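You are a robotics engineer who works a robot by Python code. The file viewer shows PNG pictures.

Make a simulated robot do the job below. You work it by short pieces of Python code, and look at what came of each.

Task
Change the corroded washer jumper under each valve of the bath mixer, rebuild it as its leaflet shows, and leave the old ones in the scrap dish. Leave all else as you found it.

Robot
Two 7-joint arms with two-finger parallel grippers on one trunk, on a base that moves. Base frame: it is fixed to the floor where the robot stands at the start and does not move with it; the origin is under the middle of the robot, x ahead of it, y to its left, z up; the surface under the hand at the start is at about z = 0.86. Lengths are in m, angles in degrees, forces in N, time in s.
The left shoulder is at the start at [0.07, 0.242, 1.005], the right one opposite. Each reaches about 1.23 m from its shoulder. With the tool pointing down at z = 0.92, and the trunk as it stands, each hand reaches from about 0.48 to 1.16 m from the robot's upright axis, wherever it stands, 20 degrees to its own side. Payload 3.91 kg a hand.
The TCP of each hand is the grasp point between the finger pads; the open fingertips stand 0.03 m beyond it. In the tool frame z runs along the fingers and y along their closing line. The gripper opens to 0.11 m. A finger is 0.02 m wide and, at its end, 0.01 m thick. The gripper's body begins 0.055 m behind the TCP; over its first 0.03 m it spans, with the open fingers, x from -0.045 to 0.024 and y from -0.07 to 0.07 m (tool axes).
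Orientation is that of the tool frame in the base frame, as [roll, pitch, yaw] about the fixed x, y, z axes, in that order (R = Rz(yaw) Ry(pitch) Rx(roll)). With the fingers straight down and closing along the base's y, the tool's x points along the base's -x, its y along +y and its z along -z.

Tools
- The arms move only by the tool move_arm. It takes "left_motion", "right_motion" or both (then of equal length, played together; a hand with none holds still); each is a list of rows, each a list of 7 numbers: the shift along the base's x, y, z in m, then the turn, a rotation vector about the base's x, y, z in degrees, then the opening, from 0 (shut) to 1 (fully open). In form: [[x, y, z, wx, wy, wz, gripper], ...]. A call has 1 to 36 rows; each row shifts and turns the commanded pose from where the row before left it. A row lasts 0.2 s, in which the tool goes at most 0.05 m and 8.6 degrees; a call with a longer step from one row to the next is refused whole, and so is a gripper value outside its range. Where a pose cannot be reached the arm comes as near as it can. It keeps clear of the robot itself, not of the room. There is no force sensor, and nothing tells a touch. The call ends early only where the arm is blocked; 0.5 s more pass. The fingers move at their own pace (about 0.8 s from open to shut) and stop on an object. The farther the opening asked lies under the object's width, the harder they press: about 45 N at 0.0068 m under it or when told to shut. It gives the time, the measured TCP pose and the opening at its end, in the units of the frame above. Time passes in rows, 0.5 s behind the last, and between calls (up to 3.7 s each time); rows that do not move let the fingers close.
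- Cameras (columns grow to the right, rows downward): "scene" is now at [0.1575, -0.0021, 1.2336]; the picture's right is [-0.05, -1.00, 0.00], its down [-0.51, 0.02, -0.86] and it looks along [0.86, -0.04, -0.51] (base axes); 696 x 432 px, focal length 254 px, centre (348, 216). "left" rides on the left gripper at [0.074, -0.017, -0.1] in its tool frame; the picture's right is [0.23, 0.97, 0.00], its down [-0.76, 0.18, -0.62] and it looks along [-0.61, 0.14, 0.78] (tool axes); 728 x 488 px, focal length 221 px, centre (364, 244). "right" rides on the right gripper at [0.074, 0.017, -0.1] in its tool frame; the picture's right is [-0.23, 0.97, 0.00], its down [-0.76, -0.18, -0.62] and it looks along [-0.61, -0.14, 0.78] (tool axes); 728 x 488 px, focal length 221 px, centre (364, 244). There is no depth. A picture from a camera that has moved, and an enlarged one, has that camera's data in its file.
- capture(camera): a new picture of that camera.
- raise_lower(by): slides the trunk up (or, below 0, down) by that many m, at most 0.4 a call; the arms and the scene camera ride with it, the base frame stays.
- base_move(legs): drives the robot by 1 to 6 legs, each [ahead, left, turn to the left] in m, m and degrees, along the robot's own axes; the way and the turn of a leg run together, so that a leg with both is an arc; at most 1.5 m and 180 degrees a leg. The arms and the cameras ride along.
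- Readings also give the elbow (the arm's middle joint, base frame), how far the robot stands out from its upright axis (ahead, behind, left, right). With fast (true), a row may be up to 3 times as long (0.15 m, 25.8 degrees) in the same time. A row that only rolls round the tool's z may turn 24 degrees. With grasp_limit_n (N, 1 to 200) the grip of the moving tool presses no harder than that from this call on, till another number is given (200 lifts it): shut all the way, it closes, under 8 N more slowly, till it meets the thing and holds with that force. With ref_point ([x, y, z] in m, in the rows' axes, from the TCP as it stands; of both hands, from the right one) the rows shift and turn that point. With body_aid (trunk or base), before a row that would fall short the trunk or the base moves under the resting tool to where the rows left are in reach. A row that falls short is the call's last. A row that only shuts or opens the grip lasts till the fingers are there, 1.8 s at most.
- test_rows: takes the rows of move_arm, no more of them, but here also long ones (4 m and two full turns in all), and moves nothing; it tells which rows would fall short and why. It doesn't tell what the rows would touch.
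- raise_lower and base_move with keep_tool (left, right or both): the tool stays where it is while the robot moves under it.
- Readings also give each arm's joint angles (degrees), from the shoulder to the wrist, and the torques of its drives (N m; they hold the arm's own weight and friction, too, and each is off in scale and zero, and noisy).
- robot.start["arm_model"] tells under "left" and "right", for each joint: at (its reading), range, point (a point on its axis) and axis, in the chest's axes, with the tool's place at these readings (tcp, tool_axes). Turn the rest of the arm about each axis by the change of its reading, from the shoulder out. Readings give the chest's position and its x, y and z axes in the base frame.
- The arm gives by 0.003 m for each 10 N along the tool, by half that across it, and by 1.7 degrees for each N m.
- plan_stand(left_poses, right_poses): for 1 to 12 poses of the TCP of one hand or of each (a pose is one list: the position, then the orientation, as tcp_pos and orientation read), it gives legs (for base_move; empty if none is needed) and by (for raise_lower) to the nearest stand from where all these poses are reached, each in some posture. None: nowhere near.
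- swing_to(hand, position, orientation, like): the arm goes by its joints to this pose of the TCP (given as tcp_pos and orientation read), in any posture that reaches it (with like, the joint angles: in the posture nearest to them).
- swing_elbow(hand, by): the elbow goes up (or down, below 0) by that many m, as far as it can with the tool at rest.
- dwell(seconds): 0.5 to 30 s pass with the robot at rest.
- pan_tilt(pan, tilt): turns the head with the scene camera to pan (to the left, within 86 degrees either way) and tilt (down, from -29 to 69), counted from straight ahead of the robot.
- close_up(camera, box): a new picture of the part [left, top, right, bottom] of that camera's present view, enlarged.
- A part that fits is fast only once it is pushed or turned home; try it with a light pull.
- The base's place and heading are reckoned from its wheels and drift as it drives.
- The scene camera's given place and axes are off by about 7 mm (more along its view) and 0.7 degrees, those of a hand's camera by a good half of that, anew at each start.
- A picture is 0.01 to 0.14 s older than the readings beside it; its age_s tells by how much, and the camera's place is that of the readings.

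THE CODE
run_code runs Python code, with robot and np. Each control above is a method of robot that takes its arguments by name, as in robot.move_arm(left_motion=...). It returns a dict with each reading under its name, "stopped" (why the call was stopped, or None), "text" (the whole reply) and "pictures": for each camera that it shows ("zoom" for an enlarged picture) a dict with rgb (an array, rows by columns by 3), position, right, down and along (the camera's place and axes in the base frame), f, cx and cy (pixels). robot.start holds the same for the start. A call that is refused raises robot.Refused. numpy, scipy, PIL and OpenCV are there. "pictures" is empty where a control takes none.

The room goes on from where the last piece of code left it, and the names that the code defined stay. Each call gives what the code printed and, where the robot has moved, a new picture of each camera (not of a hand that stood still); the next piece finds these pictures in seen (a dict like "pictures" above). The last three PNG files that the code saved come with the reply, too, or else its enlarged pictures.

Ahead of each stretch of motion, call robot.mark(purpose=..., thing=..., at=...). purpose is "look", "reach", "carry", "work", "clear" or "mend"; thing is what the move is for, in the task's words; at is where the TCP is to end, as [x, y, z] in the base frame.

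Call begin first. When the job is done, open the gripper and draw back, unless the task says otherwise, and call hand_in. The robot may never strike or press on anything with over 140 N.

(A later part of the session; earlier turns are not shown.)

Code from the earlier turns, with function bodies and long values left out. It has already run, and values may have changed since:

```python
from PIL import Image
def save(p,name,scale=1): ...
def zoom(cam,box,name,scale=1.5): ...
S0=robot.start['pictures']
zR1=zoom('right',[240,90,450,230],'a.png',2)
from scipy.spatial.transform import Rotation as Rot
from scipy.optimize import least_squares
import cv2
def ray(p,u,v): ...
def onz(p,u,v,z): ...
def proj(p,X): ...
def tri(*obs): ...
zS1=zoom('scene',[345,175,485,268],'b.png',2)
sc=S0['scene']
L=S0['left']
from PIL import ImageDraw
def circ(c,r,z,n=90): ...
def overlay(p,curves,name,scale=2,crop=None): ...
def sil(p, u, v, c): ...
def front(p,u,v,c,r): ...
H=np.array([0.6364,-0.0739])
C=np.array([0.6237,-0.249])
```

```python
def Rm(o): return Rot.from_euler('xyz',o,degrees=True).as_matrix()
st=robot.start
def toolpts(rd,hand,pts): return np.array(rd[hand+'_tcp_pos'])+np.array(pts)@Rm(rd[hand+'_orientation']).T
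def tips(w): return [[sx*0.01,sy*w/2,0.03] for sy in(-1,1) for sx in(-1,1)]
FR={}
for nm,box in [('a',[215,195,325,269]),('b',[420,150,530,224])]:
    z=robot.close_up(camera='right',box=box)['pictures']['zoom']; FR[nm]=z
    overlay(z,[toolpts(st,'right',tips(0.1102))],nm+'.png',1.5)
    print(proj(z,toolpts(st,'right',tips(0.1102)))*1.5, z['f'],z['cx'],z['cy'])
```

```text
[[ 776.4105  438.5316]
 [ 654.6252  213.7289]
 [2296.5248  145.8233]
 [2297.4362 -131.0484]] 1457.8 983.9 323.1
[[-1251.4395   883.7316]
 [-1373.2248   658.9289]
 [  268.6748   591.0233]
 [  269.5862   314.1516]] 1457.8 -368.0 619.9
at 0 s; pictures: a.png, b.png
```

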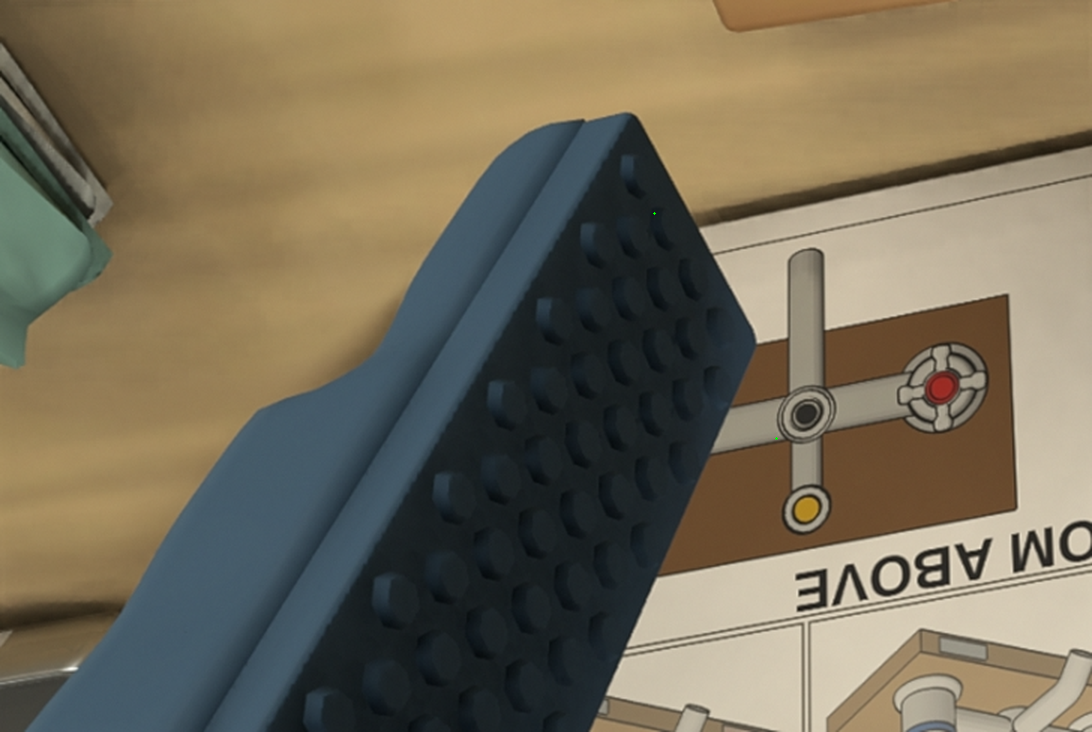

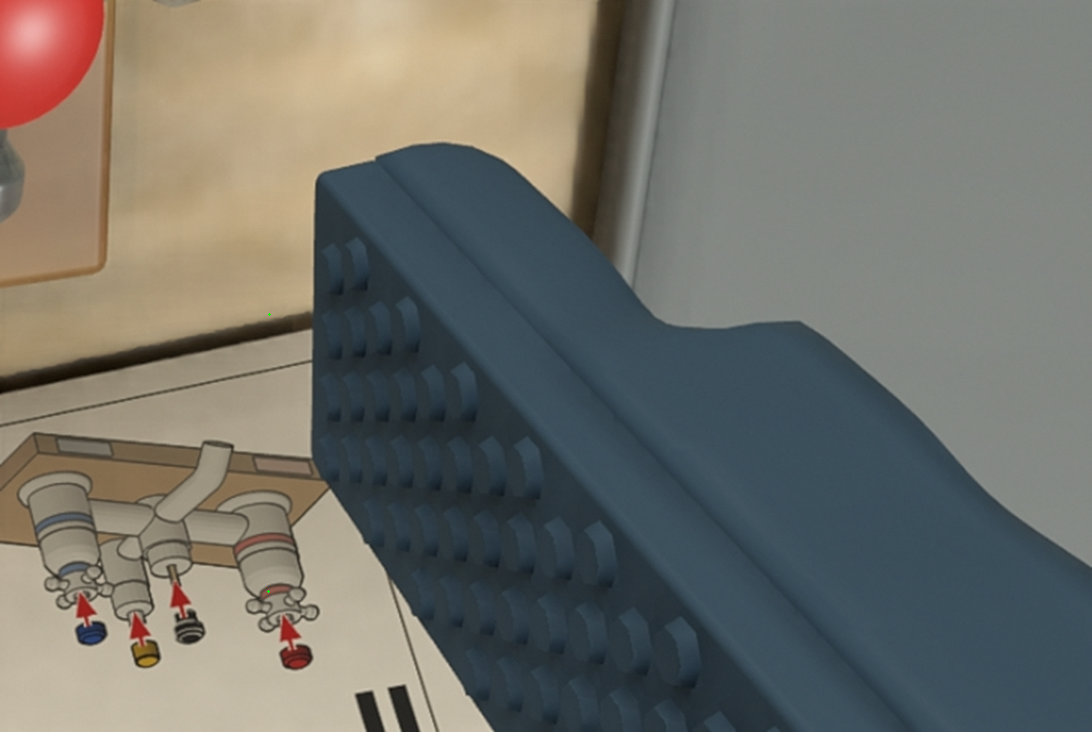

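```python
def camtool(p,rd,hand):
    R=Rm(rd[hand+'_orientation']);t=np.array(rd[hand+'_tcp_pos'])
    q=dict(p); q['position']=R.T@(np.array(p['position'])-t)
    for k in('right','down','along'): q[k]=R.T@np.array(p[k])
    return q
for nm,pts,sy in [('a',[(631,112),(757,338)],-1),('b',[(317,177),(313,462)],1)]:
    q=camtool(FR[nm],st,'right')
    for u,v in pts:
        o,d=ray(q,u/1.5,v/1.5)
        print(nm,[o+d*(sy*y-o[1])/d[1] for y in(0.0551,0.0561,0.0571)])
print({k:q[k] for k in('position','right','down','along')})
z=robot.close_up(camera='scene',box=[360,60,476,132])['pictures']['zoom']; zSR=z
overlay(z,[toolpts(st,'right',tips(0.1102))],'a.png',2)
z=robot.close_up(camera='scene',box=[20,105,146,185])['pictures']['zoom']; zSL=z
overlay(z,[toolpts(st,'left',tips(0.1096))],'b.png',2)
z=robot.close_up(camera='left',box=[200,140,500,300])['pictures']['zoom']; 
overlay(z,[toolpts(st,'left',tips(0.1096))],'c.png',2)
```

```text
a [array([ 0.016 , -0.0551,  0.0338]), array([ 0.0152, -0.0561,  0.0356]), array([ 0.0144, -0.0571,  0.0374])]
a [array([-0.0039, -0.0551,  0.0345]), array([-0.005 , -0.0561,  0.0364]), array([-0.006 , -0.0571,  0.0382])]
b [array([0.022 , 0.0551, 0.0212]), array([0.0205, 0.0561, 0.0244]), array([0.0191, 0.0571, 0.0277])]
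b [array([0.0044, 0.0551, 0.021 ]), array([0.0025, 0.0561, 0.0243]), array([0.0006, 0.0571, 0.0275])]
{'position': array([ 0.0746,  0.0179, -0.0994]), 'right': array([-0.2252,  0.9743,  0.0002]), 'down': array([-0.7616, -0.176 , -0.6236]), 'along': array([-0.6076, -0.1405,  0.7818])}
at 0 s; pictures: a.png, b.png, c.png
```

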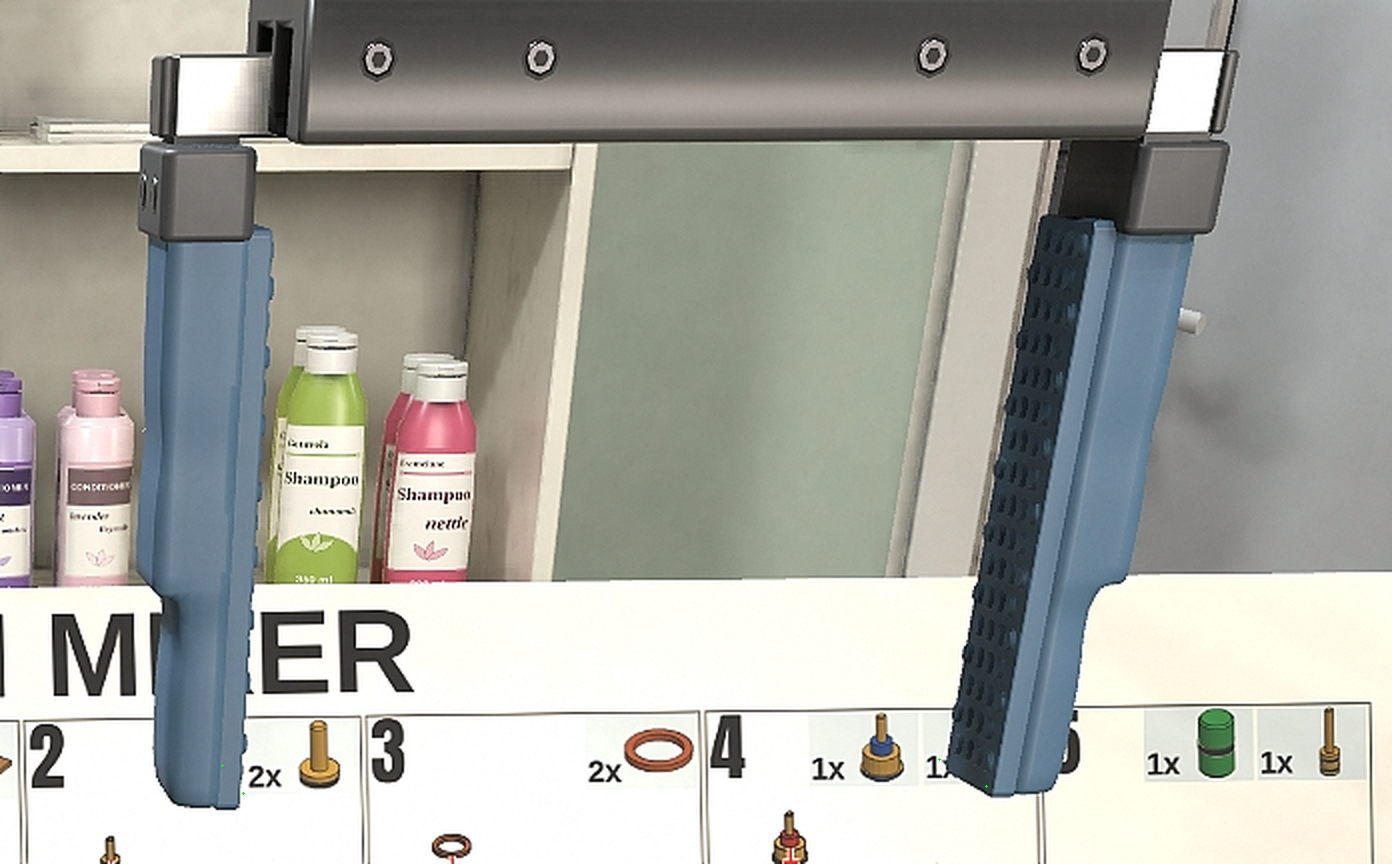

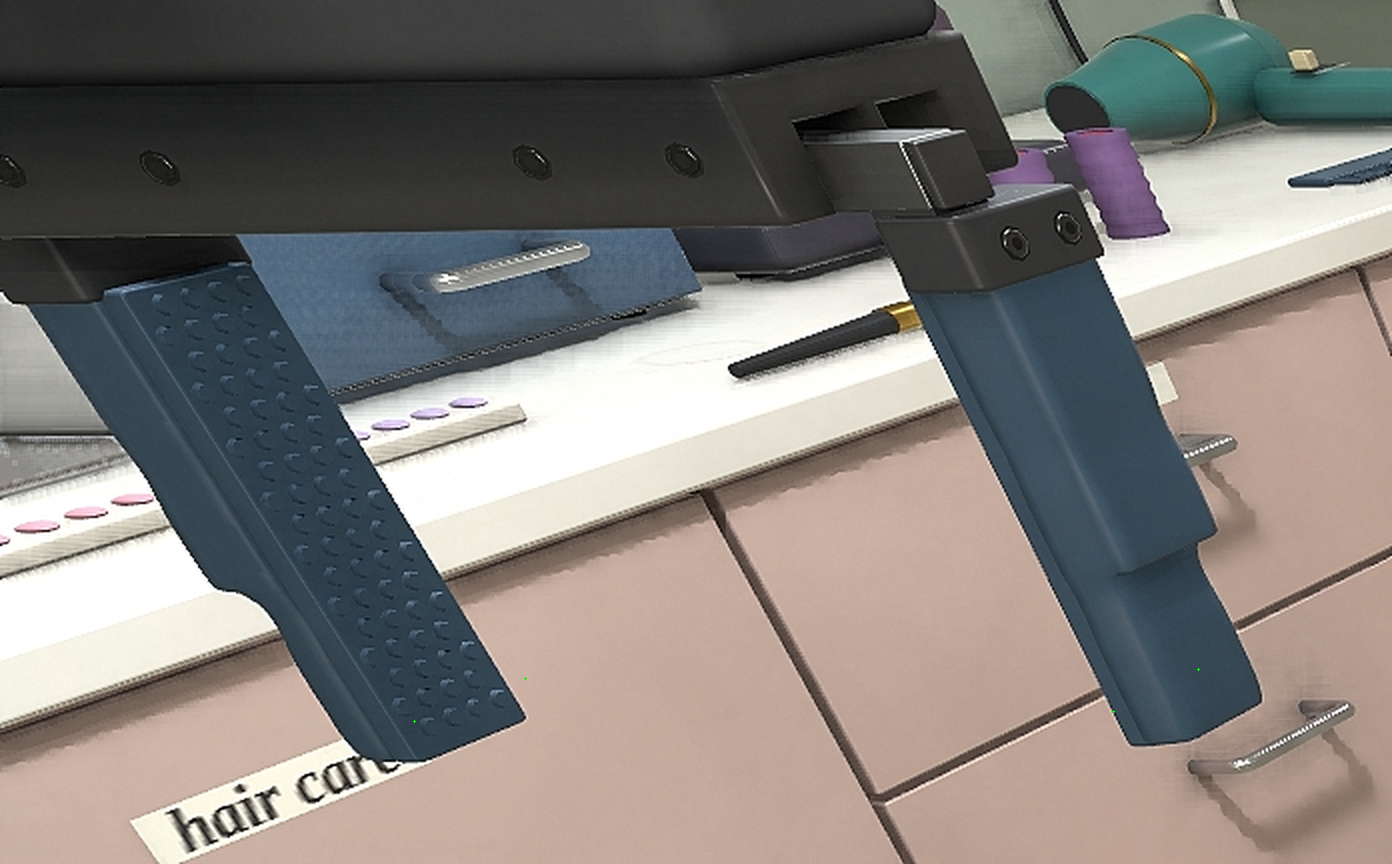

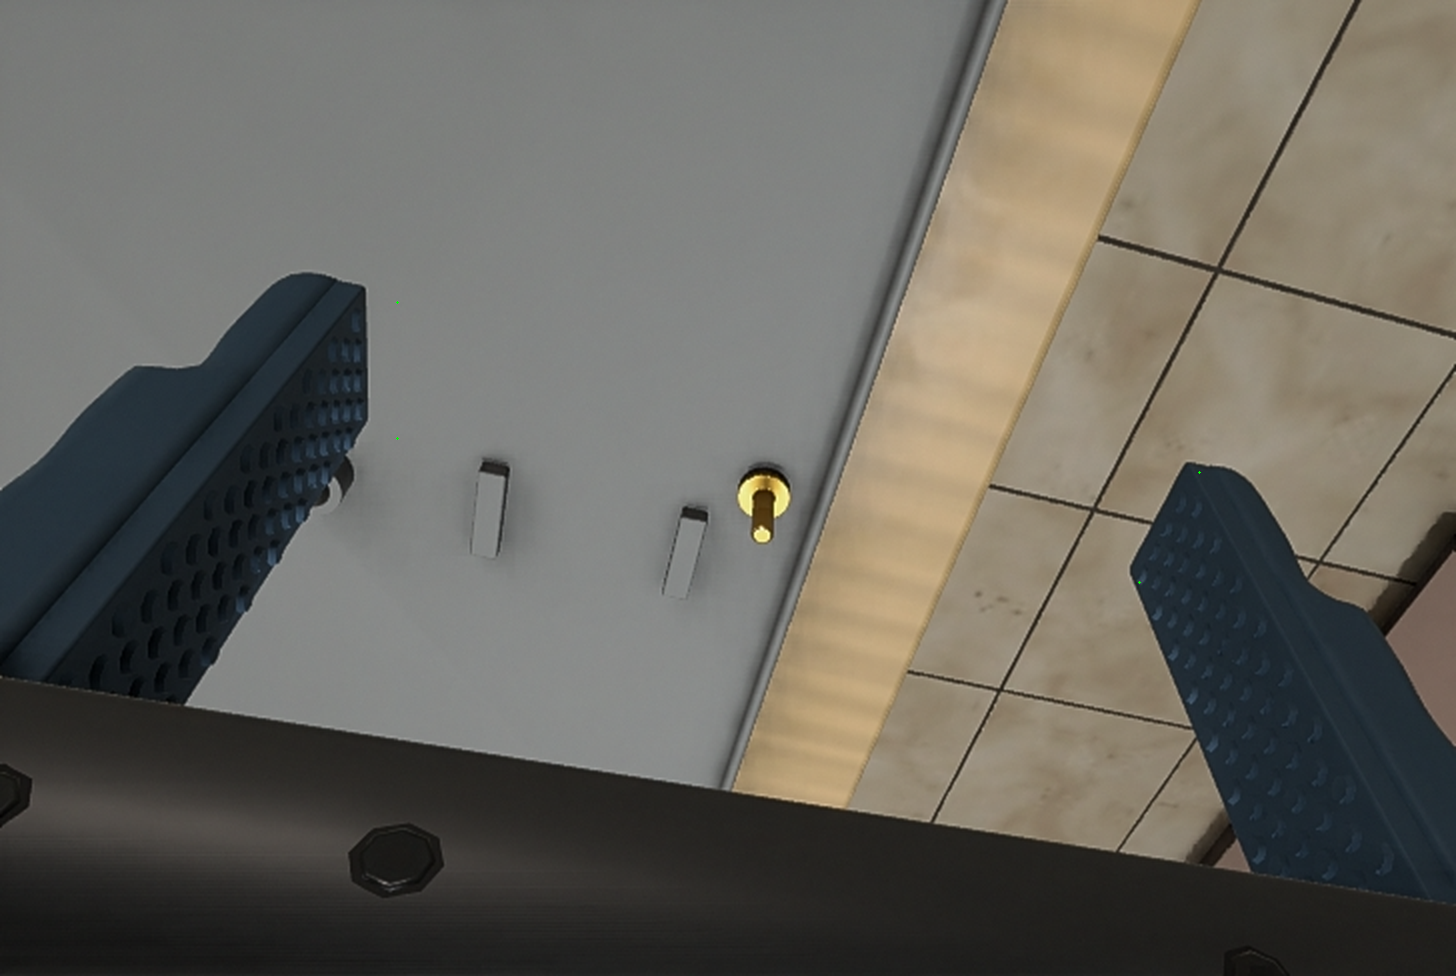

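```python
import time
pl=np.array(st['left_tcp_pos'])
def trow(p,yaw): return list(np.array(p)-pl)+[0,0,yaw,0.5]
for p,y in [((0.636,-0.074,1.10),-49),((0.624,-0.249,1.10),-49),((0.624,-0.249,1.10),-4),((0.624,-0.249,0.98),-4),((0.624,-0.249,0.98),-94),((0.60,0.13,0.89),-4),((0.748,0.452,0.90),0)]:
    r=robot.test_rows(left_motion=[trow(p,y)]); print(p,y,r['text'])
AM=st['arm_model']
def fk(hand,q):
    m=AM[hand];R=np.eye(3);t=np.zeros(3);pts=[]
    for i in range(7):
        a=np.array(m['axis'][i]);a=a/np.linalg.norm(a);p=np.array(m['point'][i])
        pts.append(R@p+t)
        Ri=Rot.from_rotvec(a*np.radians(q[i]-m['at'][i])).as_matrix()
        t=R@(p-Ri@p)+t;R=R@Ri
    return R@np.array(m['tcp'])+t,R@np.array(m['tool_axes']).T,np.array(pts)
def Rdown(yaw): return Rot.from_euler('z',yaw,degrees=True).as_matrix()@np.diag([-1.,1,-1])
def ik(hand,p,R,chest,q0):
    lo,hi=np.array(AM[hand]['range']).T
    def f(q):
        P,RR,_=fk(hand,q)
        return np.r_[(P+chest-p)*1000,Rot.from_matrix(RR@R.T).as_rotvec()*300,(q-q0)*0.005]
    s=least_squares(f,np.clip(q0,lo+.1,hi-.1),bounds=(lo,hi)); return s.x,np.linalg.norm(s.fun[:6]),fk(hand,s.x)[2][3]+chest
for dz in(0,0.1,0.2):
    print('trunk',dz)
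    for p,y in [((0.636,-0.074,1.10),-49),((0.624,-0.249,1.10),-49),((0.624,-0.249,0.98),-4),((0.60,0.13,0.89),-4),((0.573,0.328,0.90),0)]:
        q,e,el=ik('left',np.array(p),Rdown(y),np.array([0.0088,0.002,1.005+dz]),np.array(AM['left']['at']))
        print(p,y,np.round(q),round(e,2),el)
```

```text
(0.636, -0.074, 1.1) -49 left hand would fall short: row 1 (row 1: the arm would meet the other arm; short by 0.045 m and 4.0 degrees; the last pose is in reach with the trunk moved by 0.2 m; with body_aid the robot looks for a place from which the rows are in reach)
(0.624, -0.249, 1.1) -49 left hand would fall short: row 1 (row 1: the arm would meet the other arm; short by 0.221 m and 16.0 degrees; the last pose is in reach with the trunk moved by 0.2 m; with body_aid the robot looks for a place from which the rows are in reach)
(0.624, -0.249, 1.1) -4 left hand would fall short: row 1 (row 1: the arm would meet the other arm; short by 0.221 m and 1.0 degrees; the last pose is in reach with the trunk moved by 0.2 m; with body_aid the robot looks for a place from which the rows are in reach)
(0.624, -0.249, 0.98) -4 left hand would fall short: row 1 (row 1: the arm would meet the other arm; short by 0.231 m and 1.0 degrees; the last pose is in reach with the trunk moved by 0.1 m; with body_aid the robot looks for a place from which the rows are in reach)
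(0.624, -0.249, 0.98) -94 left hand would fall short: row 1 (row 1: the arm would meet the other arm; short by 0.231 m and 32.0 degrees; the last pose is in reach with the trunk moved by 0.1 m; with body_aid the robot looks for a place from which the rows are in reach)
(0.6, 0.13, 0.89) -4 every row is in reach
(0.748, 0.452, 0.9) 0 every row is in reach
trunk 0
(0.636, -0.074, 1.1) -49 [ 103.   21.  -74.  103.  108. -106.   38.] 0.0 [0.5723 0.399  1.1391]
(0.624, -0.249, 1.1) -49 [ 105.    3.  -76.   89.  106. -104.   41.] 0.0 [0.5906 0.2329 1.159 ]
(0.624, -0.249, 0.98) -4 [ 99.   4. -82.  95. 100. -97.  88.] 0.0 [0.6045 0.2461 1.0992]
(0.6, 0.13, 0.89) -4 [ 90.  46. -81. 125.  95. -97.  75.] 0.0 [0.4699 0.6089 1.0149]
(0.573, 0.328, 0.9) 0 [ 91.  70. -81. 129.  97. -98.  60.] 0.0 [0.2929 0.7368 1.019 ]
trunk 0.1
(0.636, -0.074, 1.1) -49 [  97.   22.  -78.  108.  101. -102.   39.] 0.0 [0.5801 0.4114 1.1811]
(0.624, -0.249, 1.1) -49 [  99.    4.  -80.   94.  100. -100.   43.] 0.0 [0.6048 0.2426 1.198 ]
(0.624, -0.249, 0.98) -4 [ 91.   5. -85.  97.  92. -95.  89.] 0.0 [0.6121 0.2495 1.1258]
(0.6, 0.13, 0.89) -4 [ 82.  47. -85. 126.  86. -93.  75.] 0.0 [0.4647 0.6114 1.058 ]
(0.573, 0.328, 0.9) 0 [ 84.  70. -86. 130.  88. -90.  59.] 0.0 [0.2874 0.739  1.0885]
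trunk 0.2
(0.636, -0.074, 1.1) -49 [ 91.  23. -82. 111.  94. -97.  39.] 0.0 [0.5827 0.4191 1.2224]
(0.624, -0.249, 1.1) -49 [ 92.   5. -84.  97.  93. -96.  44.] 0.0 [0.6117 0.2484 1.2351]
(0.624, -0.249, 0.98) -4 [ 84.   5. -88.  98.  84. -93.  89.] 0.0 [0.6097 0.251  1.1519]
(0.6, 0.13, 0.89) -4 [ 74.  46. -88. 124.  76. -88.  73.] 0.0 [0.4565 0.6089 1.1037]
(0.573, 0.328, 0.9) 0 [ 76.  69. -90. 128.  79. -83.  59.] 0.0 [0.2902 0.7356 1.1566]
at 0 s; pictures: scene
```

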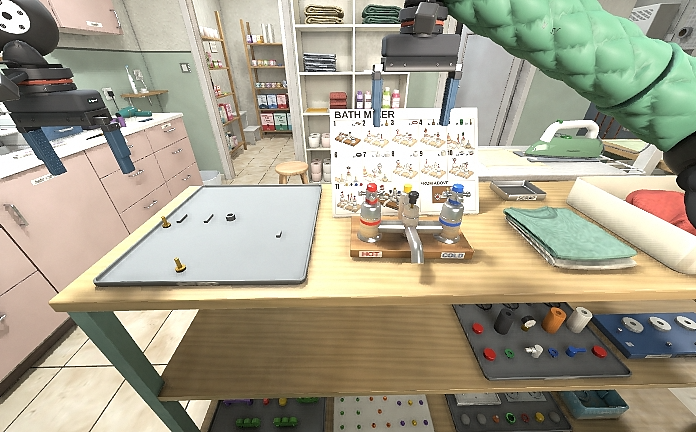

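```python
SIZE={'scene':(696,432),'left':(728,488),'right':(728,488)}
def mosaic(cam,box,k=4):
    W,Hh=SIZE[cam]; tw,th=W/k,Hh/k
    base=robot.capture(camera=cam); p0=base['pictures'][cam]
    x0,y0,x1,y1=box; out=np.zeros((int((y1-y0)*k),int((x1-x0)*k),3),np.uint8)
    cx,cy=(p0['cx']-x0)*k,(p0['cy']-y0)*k; f=p0['f']*k
    mx,my=tw-4,th-4
    nx,ny=int(np.ceil((x1-x0)/mx)),int(np.ceil((y1-y0)/my))
    for i in range(nx):
        for j in range(ny):
            a=int(min(max(x0+i*mx-2,0),W-tw));b=int(min(max(y0+j*my-2,0),Hh-th))
            z=robot.close_up(camera=cam,box=[a,b,a+tw,b+th])['pictures']['zoom']
            s=f/z['f']
            M=np.array([[s,0,cx-s*z['cx']+0.5*s-0.5],[0,s,cy-s*z['cy']+0.5*s-0.5]])
            w=cv2.warpAffine(np.asarray(z['rgb']).astype(np.uint8),M,out.shape[1::-1],flags=cv2.INTER_CUBIC,borderMode=cv2.BORDER_REPLICATE)
            m=cv2.warpAffine(np.ones(z['rgb'].shape[:2],np.uint8),M,out.shape[1::-1],flags=cv2.INTER_NEAREST)>0
            out[m]=w[m]
    q={k_:np.array(p0[k_]) for k_ in('position','right','down','along')}
    q.update(rgb=out,f=f,cx=cx,cy=cy,cam=cam,rd={a:b for a,b in base.items() if a not in('pictures','text')})
    return q
t=time.time()
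V={}
V['s0']=mosaic('scene',[0,40,600,320],6); print(time.time()-t)
V['l0']=mosaic('left',[0,0,560,340],4); print(time.time()-t)
V['r0']=mosaic('right',[150,0,728,340],4); print(time.time()-t)
print(V['l0']['rd'])
print(V['l0']['position'],V['l0']['f'])
save(V['s0'],'a.png',0.4);save(V['l0'],'b.png',0.6);save(V['r0'],'c.png',0.6)
```

```text
61.62302780151367
83.20844554901123
103.85461831092834
{'stopped': None, 'taken': ''}
[0.5379 0.415  1.1992] 884.4
at 0 s; pictures: a.png, b.png, c.png
```

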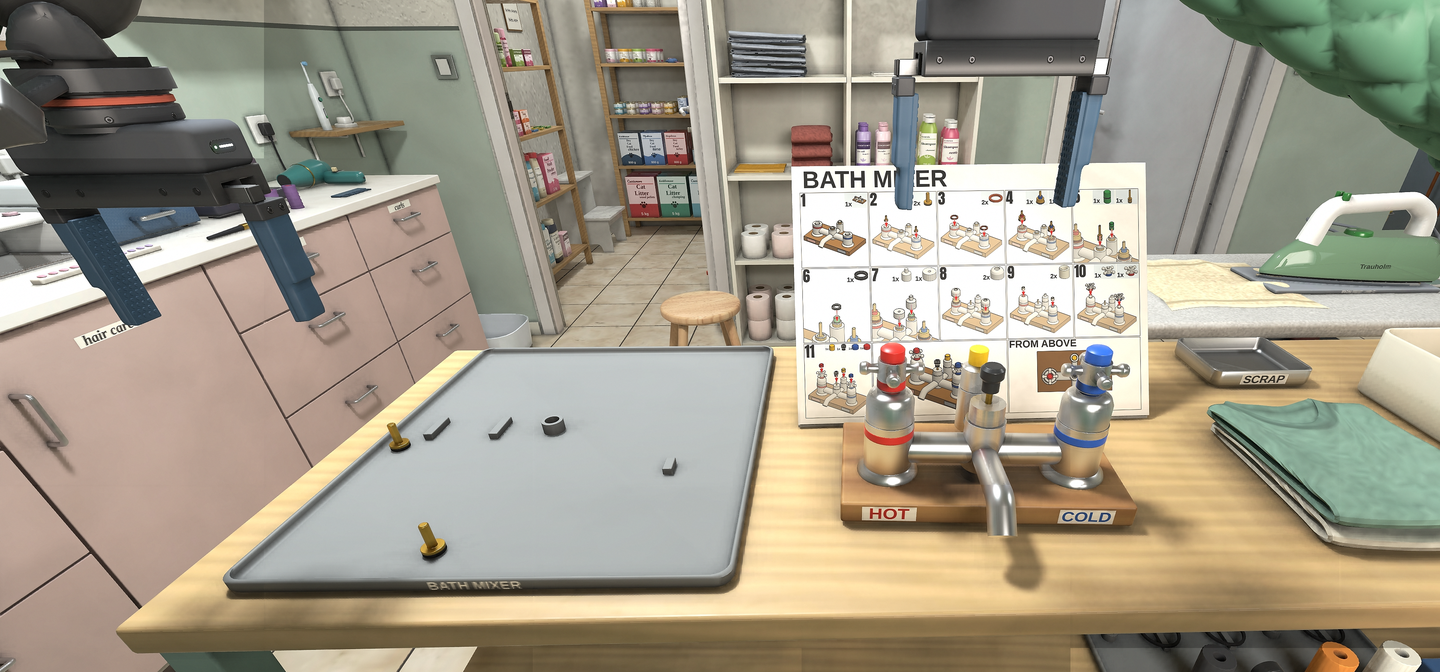

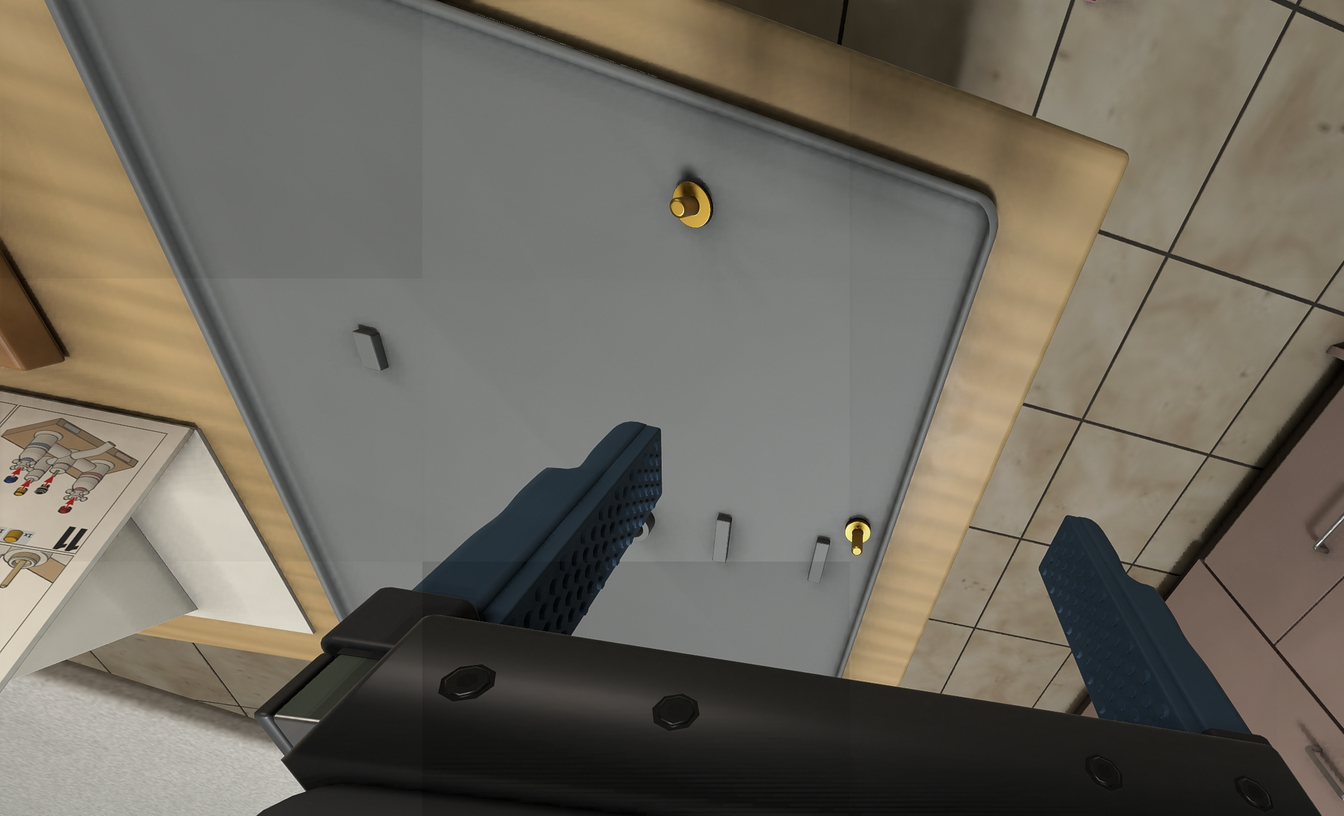

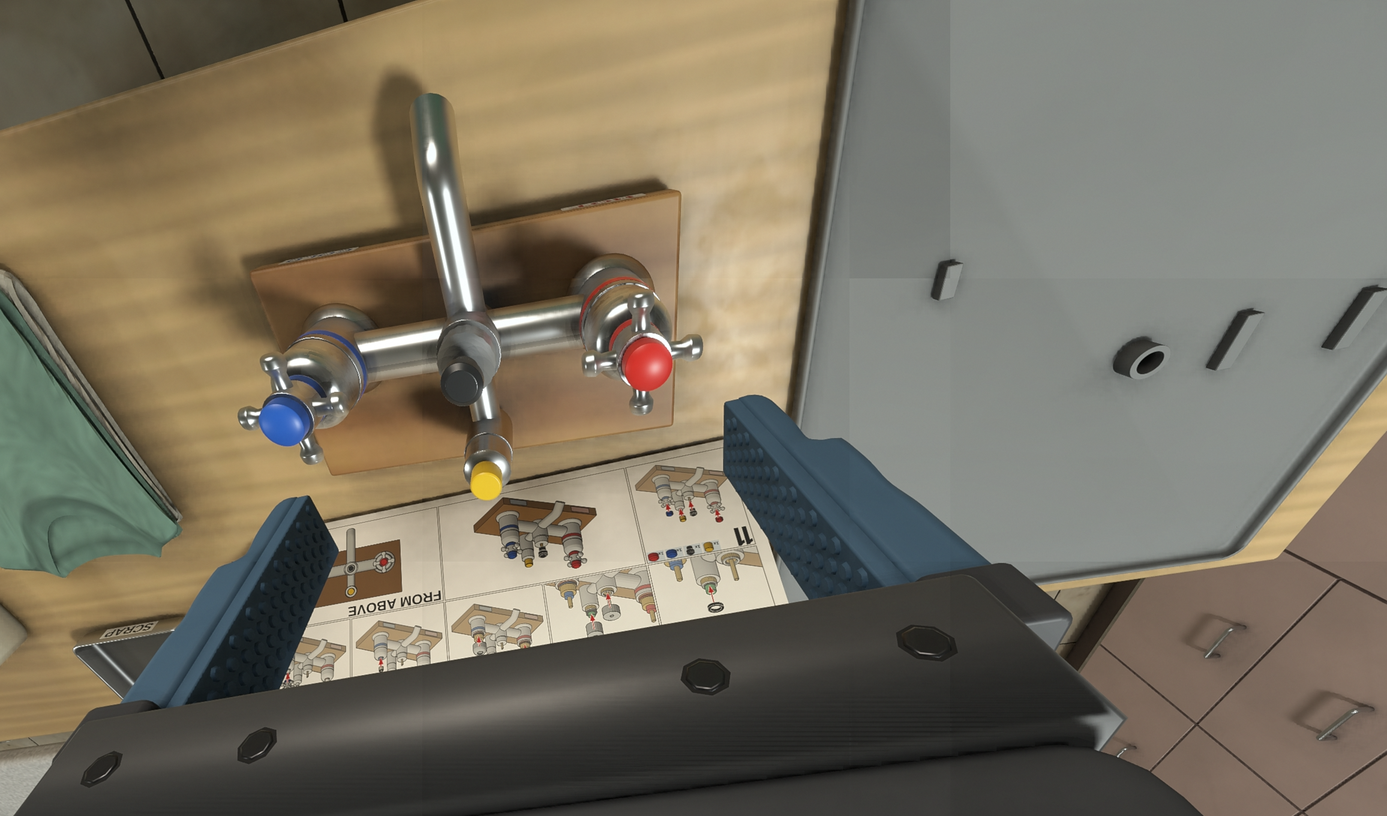

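```python
for k in V: V[k]['rd']={a:b for a,b in st.items() if a not in('pictures','text','arm_model')}
CMD={h:[np.array(st[h+'_tcp_pos'],float),Rdown(0),1.0] for h in('left','right')}
RD=dict(V['s0']['rd']); LOG=[]
def dense(start,wps,rad):
    # poly-line through waypoints with rounded corners; returns dense pos, rot, grip
    P=[start[0]]+[np.array(w[0],float) for w in wps]; Rs=[start[1]]+[w[1] for w in wps]; G=[start[2]]+[w[2] for w in wps]
    n=len(P); L=[max(np.linalg.norm(P[i+1]-P[i]),1e-6) for i in range(n-1)]
    def at(s):
        i=min(int(s),n-2);a=s-i
        return P[i]+(P[i+1]-P[i])*a
    ss=np.linspace(0,n-1,200*(n-1)+1); pos=np.array([at(s) for s in ss])
    for i in range(1,n-1):
        r=rad[i-1] if isinstance(rad,(list,tuple)) else rad
        a=min(r/L[i-1],0.5);b=min(r/L[i],0.5)
        if a<=0: continue
        A,B=at(i-a),at(i+b); m=(ss>=i-a)&(ss<=i+b)
        t=np.where(ss[m]<i,0.5*(ss[m]-(i-a))/a,0.5+0.5*(ss[m]-i)/b)[:,None]
        pos[m]=(1-t)**2*A+2*t*(1-t)*P[i]+t**2*B
    rot=[];g=[]
    for s in ss:
        i=min(int(s),n-2);a=s-i
        rv=Rot.from_matrix(Rs[i+1]@Rs[i].T).as_rotvec()
        rot.append(Rot.from_rotvec(rv*a).as_matrix()@Rs[i]); g.append(G[i]+(G[i+1]-G[i])*a)
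    return ss,pos,np.array(rot),np.array(g)
def plan(h,wps,v=0.04,w=7.5,rad=0.03,n=None,acc=0.4):
    # wps: (pos,R,grip[,v]); v in m a row
    ss,pos,rot,g=dense(CMD[h],wps,rad)
    vs=np.array([(wps[min(int(s),len(wps)-1)][3] if len(wps[min(int(s),len(wps)-1)])>3 else v) for s in ss[:-1]])
    dp=np.linalg.norm(np.diff(pos,axis=0),axis=1)
    da=np.degrees(np.linalg.norm(Rot.from_matrix(rot[1:]@rot[:-1].transpose(0,2,1)).as_rotvec(),axis=1))
    ds=np.maximum(np.maximum(dp,da*v/w),1e-7)
    lim=vs.copy(); a=acc*v
    sp=lim.copy(); cur=min(0.15*v,lim[0])
    for i in range(len(sp)): cur=min(lim[i],np.sqrt(cur**2+2*a*ds[i])); sp[i]=cur
    cur=min(0.15*v,lim[-1])
    for i in range(len(sp)-1,-1,-1): cur=min(sp[i],np.sqrt(cur**2+2*a*ds[i])); sp[i]=cur
    T=np.r_[0,np.cumsum(ds/sp)]; N=n or max(int(np.ceil(T[-1])),1)
    tt=np.linspace(0,T[-1],N+1)[1:]; out=[]
    for t_ in tt:
        x=np.interp(t_,T,np.arange(len(T)));i=min(int(x),len(T)-2);f=x-i
        out.append((pos[i]*(1-f)+pos[i+1]*f,rot[i+1] if f>0.5 else rot[i],g[i]*(1-f)+g[i+1]*f))
    out[-1]=(pos[-1],rot[-1],g[-1])
    return out
def torows(h,poses):
    p,R,_=CMD[h];rows=[]
    for P,Q,g in poses:
        rows.append([float(x) for x in np.r_[P-p,np.degrees(Rot.from_matrix(Q@R.T).as_rotvec()),np.clip(g,0,1)]]);p,R=P,Q
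    return rows
def report(h):
    p=np.array(RD[h+'_tcp_pos']);R=Rm(RD[h+'_orientation'])
    print(h,'tcp',p,'err mm',np.round((p-CMD[h][0])*1000,1),'rot err',np.round(np.degrees(Rot.from_matrix(R@CMD[h][1].T).as_rotvec()),2),'w',RD[h+'_grip_width'],'elbow',RD[h+'_elbow'],'tq',RD[h+'_joint torques'])
def run(left=None,right=None,test=False,**kw):
    global RD,PIC
    ps={h:x for h,x in(('left',left),('right',right)) if x}
    N=max(len(x) for x in ps.values())
    for h in ps: ps[h]=ps[h]+[ps[h][-1]]*(N-len(ps[h]))
    if test:
        print(N,'rows',robot.test_rows(**{h+'_motion':torows(h,ps[h][:36]) for h in ps})['text']);return
    for a in range(0,N,36):
        r=robot.move_arm(**{h+'_motion':torows(h,ps[h][a:a+36]) for h in ps},**kw)
        RD={k:b for k,b in r.items() if k not in('pictures','text')};PIC=r['pictures']
        for h in ps: CMD[h]=list(ps[h][a:a+36][-1])
        LOG.append((dict(RD),{h:list(CMD[h]) for h in CMD},{k:{a_:b for a_,b in p.items() if a_!='rgb'} for k,p in PIC.items()}))
        if r['stopped']: print('STOPPED',r['stopped'],r['text']);break
    for h in ps: report(h)
    print('t',RD['clock'],'rows',N,'chest',RD['chest position'])
    return r
def G(w): return w/0.11
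def tilt(yaw,t): return Rot.from_euler('z',yaw,degrees=True).as_matrix()@Rot.from_euler('y',-t,degrees=True).as_matrix()@np.diag([-1.,1,-1])
YAW=-49.
RP=([0.57,-0.52,1.13],tilt(55,22),G(0.04))
pr=plan('right',[RP]);
pl_=plan('left',[([0.634,-0.074,1.09],Rdown(YAW),G(0.055))])
print(len(pr),len(pl_))
run(left=pl_,right=pr,test=True)
```

```text
12 15
15 rows right hand would fall short: row 10, 11, 12 (row 10: joint 6, 7 at its end (1 is at the shoulder); short by 0.039 m and 6.0 degrees; another posture of the arm reaches the last pose; with body_aid the robot looks for a place from which the rows are in reach)
at 0 s; pictures: scene
```

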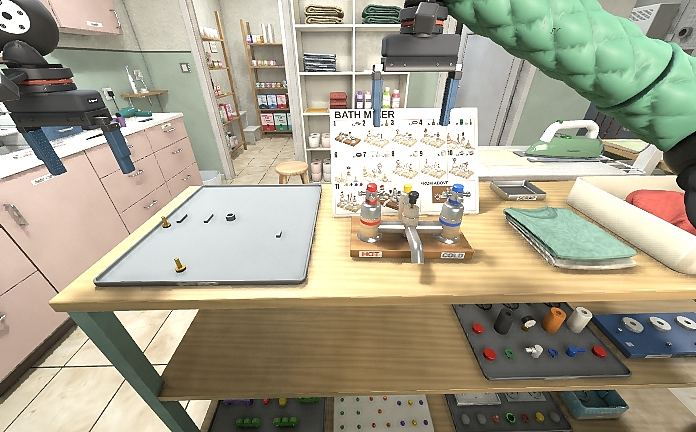

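```python
NOM={h:camtool(S0[h],st,h) for h in('left','right')}
def camat(h,p,R):
    q=dict(NOM[h]);q['position']=np.array(p)+R@NOM[h]['position']
    for k in('right','down','along'): q[k]=R@NOM[h][k]
    return q
Rx=lambda a:Rot.from_euler('x',a,degrees=True).as_matrix()
for p,yaw,ro in [([0.64,-0.50,1.10],15,25),([0.66,-0.50,1.10],10,30),([0.66,-0.50,1.10],0,30),([0.64,-0.50,1.12],0,0),([0.66,-0.50,1.12],20,15)]:
    R=Rx(ro)@Rdown(yaw);q=camat('right',p,R)
    print(p,yaw,ro,q['position'],np.round(proj(q,[[*H,0.95],[*H,1.02],[*C,0.95],[*C,1.02]])).tolist())
    run(left=pl_,right=plan('right',[(p,R,1.0)]),test=True)
```

```text
[0.64, -0.5, 1.1] 15 25 [ 0.5633 -0.5438  1.1892] [[553.0, 131.0], [601.0, 141.0], [482.0, 128.0], [529.0, 141.0]]
15 rows every row is in reach
[0.66, -0.5, 1.1] 10 30 [ 0.5834 -0.5456  1.1884] [[539.0, 96.0], [589.0, 99.0], [468.0, 99.0], [519.0, 103.0]]
15 rows every row is in reach
[0.66, -0.5, 1.1] 0 30 [ 0.5854 -0.5342  1.195 ] [[548.0, 57.0], [608.0, 47.0], [465.0, 77.0], [521.0, 69.0]]
15 rows every row is in reach
[0.64, -0.5, 1.12] 0 0 [ 0.5654 -0.4821  1.2194] [[830.0, 35.0], [1010.0, 22.0], [613.0, 73.0], [699.0, 75.0]]
15 rows every row is in reach
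[0.66, -0.5, 1.12] 20 15 [ 0.5838 -0.5341  1.2138] [[594.0, 146.0], [646.0, 161.0], [513.0, 129.0], [561.0, 145.0]]
15 rows every row is in reach
at 0 s; pictures: scene
```

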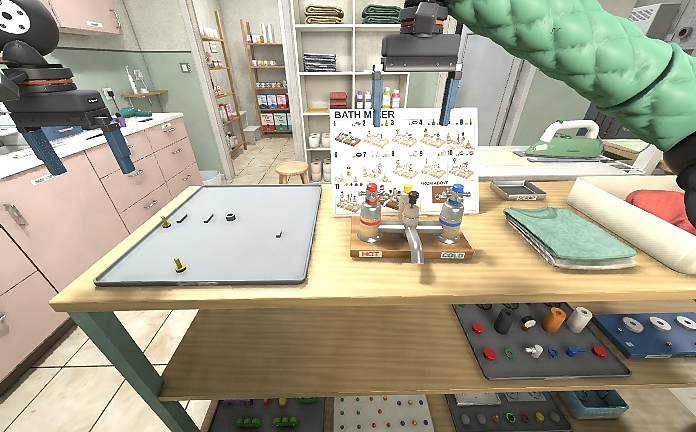

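```python
RPARK=([0.64,-0.50,1.10],Rx(25)@Rdown(15),G(0.04))
robot.mark(purpose='reach',thing='hot valve handle',at=[0.634,-0.074,1.09])
r=run(left=pl_,right=plan('right',[RPARK],n=len(pl_)-1))
print(r['text'])
def camchk():
    for h in('left','right'):
        if h in PIC:
            q=camtool(PIC[h],RD,h);print(h,q['position'],q['along'],q['right'])
camchk()
```

```text
left tcp [ 0.6303 -0.0758  1.0931] err mm [-3.7 -1.8  3.1] rot err [0.15 0.13 0.2 ] w 0.0546 elbow [0.5502, 0.4137, 1.1969] tq [41.76, 0.38, 15.32, -7.96, 0.31, -0.07, 0.1]
right tcp [ 0.6416 -0.5024  1.1027] err mm [ 1.6 -2.4  2.7] rot err [ 0.08 -0.1  -0.24] w 0.04 elbow [0.2242, -0.7593, 1.0533] tq [33.32, -14.16, 15.5, -1.15, 0.89, -0.46, 0.18]
t 4.5 rows 15 chest [0.0078, -0.0038, 1.0049]
clock: 4.5
left_tcp_pos: [0.6303, -0.0758, 1.0931]
left_orientation: [180.0, -0.2, 131.2]
left_grip_width: 0.0546
left_joint angles: [111.1, 22.4, -82.7, 104.9, 112.7, -99.1, 36.7]
left_joint torques: [41.76, 0.38, 15.32, -7.96, 0.31, -0.07, 0.1]
left_elbow: [0.5502, 0.4137, 1.1969]
right_tcp_pos: [0.6416, -0.5024, 1.1027]
right_orientation: [155.7, 6.4, -166.6]
right_grip_width: 0.04
right_joint angles: [104.1, 76.5, -75.7, 102.5, -58.1, 102.4, -158.7]
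right_joint torques: [33.32, -14.16, 15.5, -1.15, 0.89, -0.46, 0.18]
right_elbow: [0.2242, -0.7593, 1.0533]
left joints allow a turn about the tool's z of: [210.0, -170.0]
right joints allow a turn about the tool's z of: [330.0, -10.0]
trunk travel left (down, up): [-0.45, 0.49]
robot x, y, heading: [-0.0006, 0.0001, 0.1]
stands out: [0.703, 0.27, 0.486, 0.846]
chest position: [0.0078, -0.0038, 1.0049]
chest axes: [[1.0, 0.0, -0.0084], [0.0, 1.0, 0.0037], [0.0084, -0.0037, 1.0]]
head pan, tilt: [-2.6, 30.5]
at 5 s; pictures: scene, right, left
```

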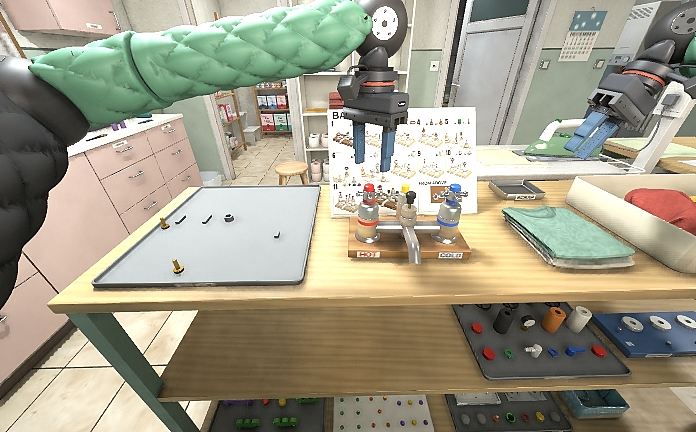

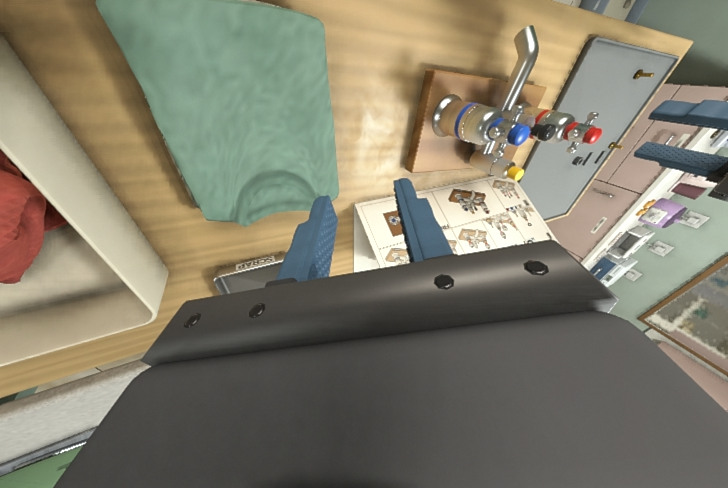

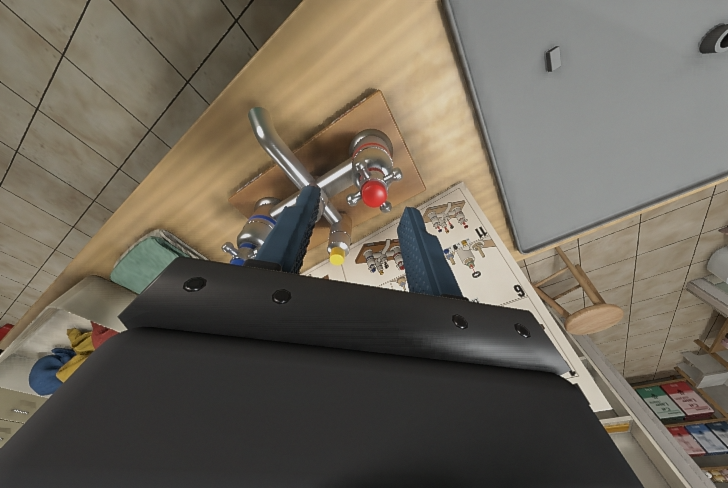

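```python
for h in('left','right'):
    for src in(seen[h],robot.capture(camera=h)['pictures'][h]):
        q=camtool(src,RD,h);print(h,src['position'],src['age_s'],'| tool',q['position'],q['along'],q['right'])
    print('nom',NOM[h]['position'],NOM[h]['along'],NOM[h]['right'])
print({k:v for k,v in seen['scene'].items() if k!='rgb'})
V['l1']=mosaic('left',[200,20,600,310],4)
V['r1']=mosaic('right',[260,20,728,290],4)
V['s1']=mosaic('scene',[320,95,544,280],6)
for k in('l1','r1','s1'): V[k]['rd']=dict(RD)
save(V['l1'],'a.png',0.9);save(V['r1'],'b.png',0.8);save(V['s1'],'c.png',1)
```

```text
left [ 0.5683 -0.0328  1.1934] 0.034 | tool [ 0.0735 -0.0183 -0.1   ] [-0.6075  0.1416  0.7816] [0.2272 0.9739 0.0001]
left [ 0.5683 -0.0328  1.1934] 0.034 | tool [ 0.0735 -0.0183 -0.1   ] [-0.6075  0.1416  0.7816] [0.2272 0.9739 0.0001]
nom [ 0.0746 -0.0181 -0.0993] [-0.6078  0.1399  0.7816] [0.2267 0.9739 0.0018]
right [ 0.5653 -0.5443  1.191 ] 0.017 | tool [ 0.0736  0.0189 -0.098 ] [-0.606  -0.1432  0.7826] [-0.2281  0.9736  0.0014]
right [ 0.5653 -0.5443  1.191 ] 0.017 | tool [ 0.0736  0.0189 -0.098 ] [-0.606  -0.1432  0.7826] [-0.2281  0.9736  0.0014]
nom [ 0.0746  0.0179 -0.0994] [-0.6076 -0.1405  0.7818] [-0.2252  0.9743  0.0002]
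{'position': array([ 0.1576, -0.0091,  1.2347]), 'right': array([-0.0455, -0.999 , -0.0034]), 'down': array([-0.5139,  0.0263, -0.8575]), 'along': array([ 0.8567, -0.0373, -0.5145]), 'f': 254.1, 'cx': 348.0, 'cy': 216.0, 'age_s': 0.037}
at 5 s; pictures: a.png, b.png, c.png
```

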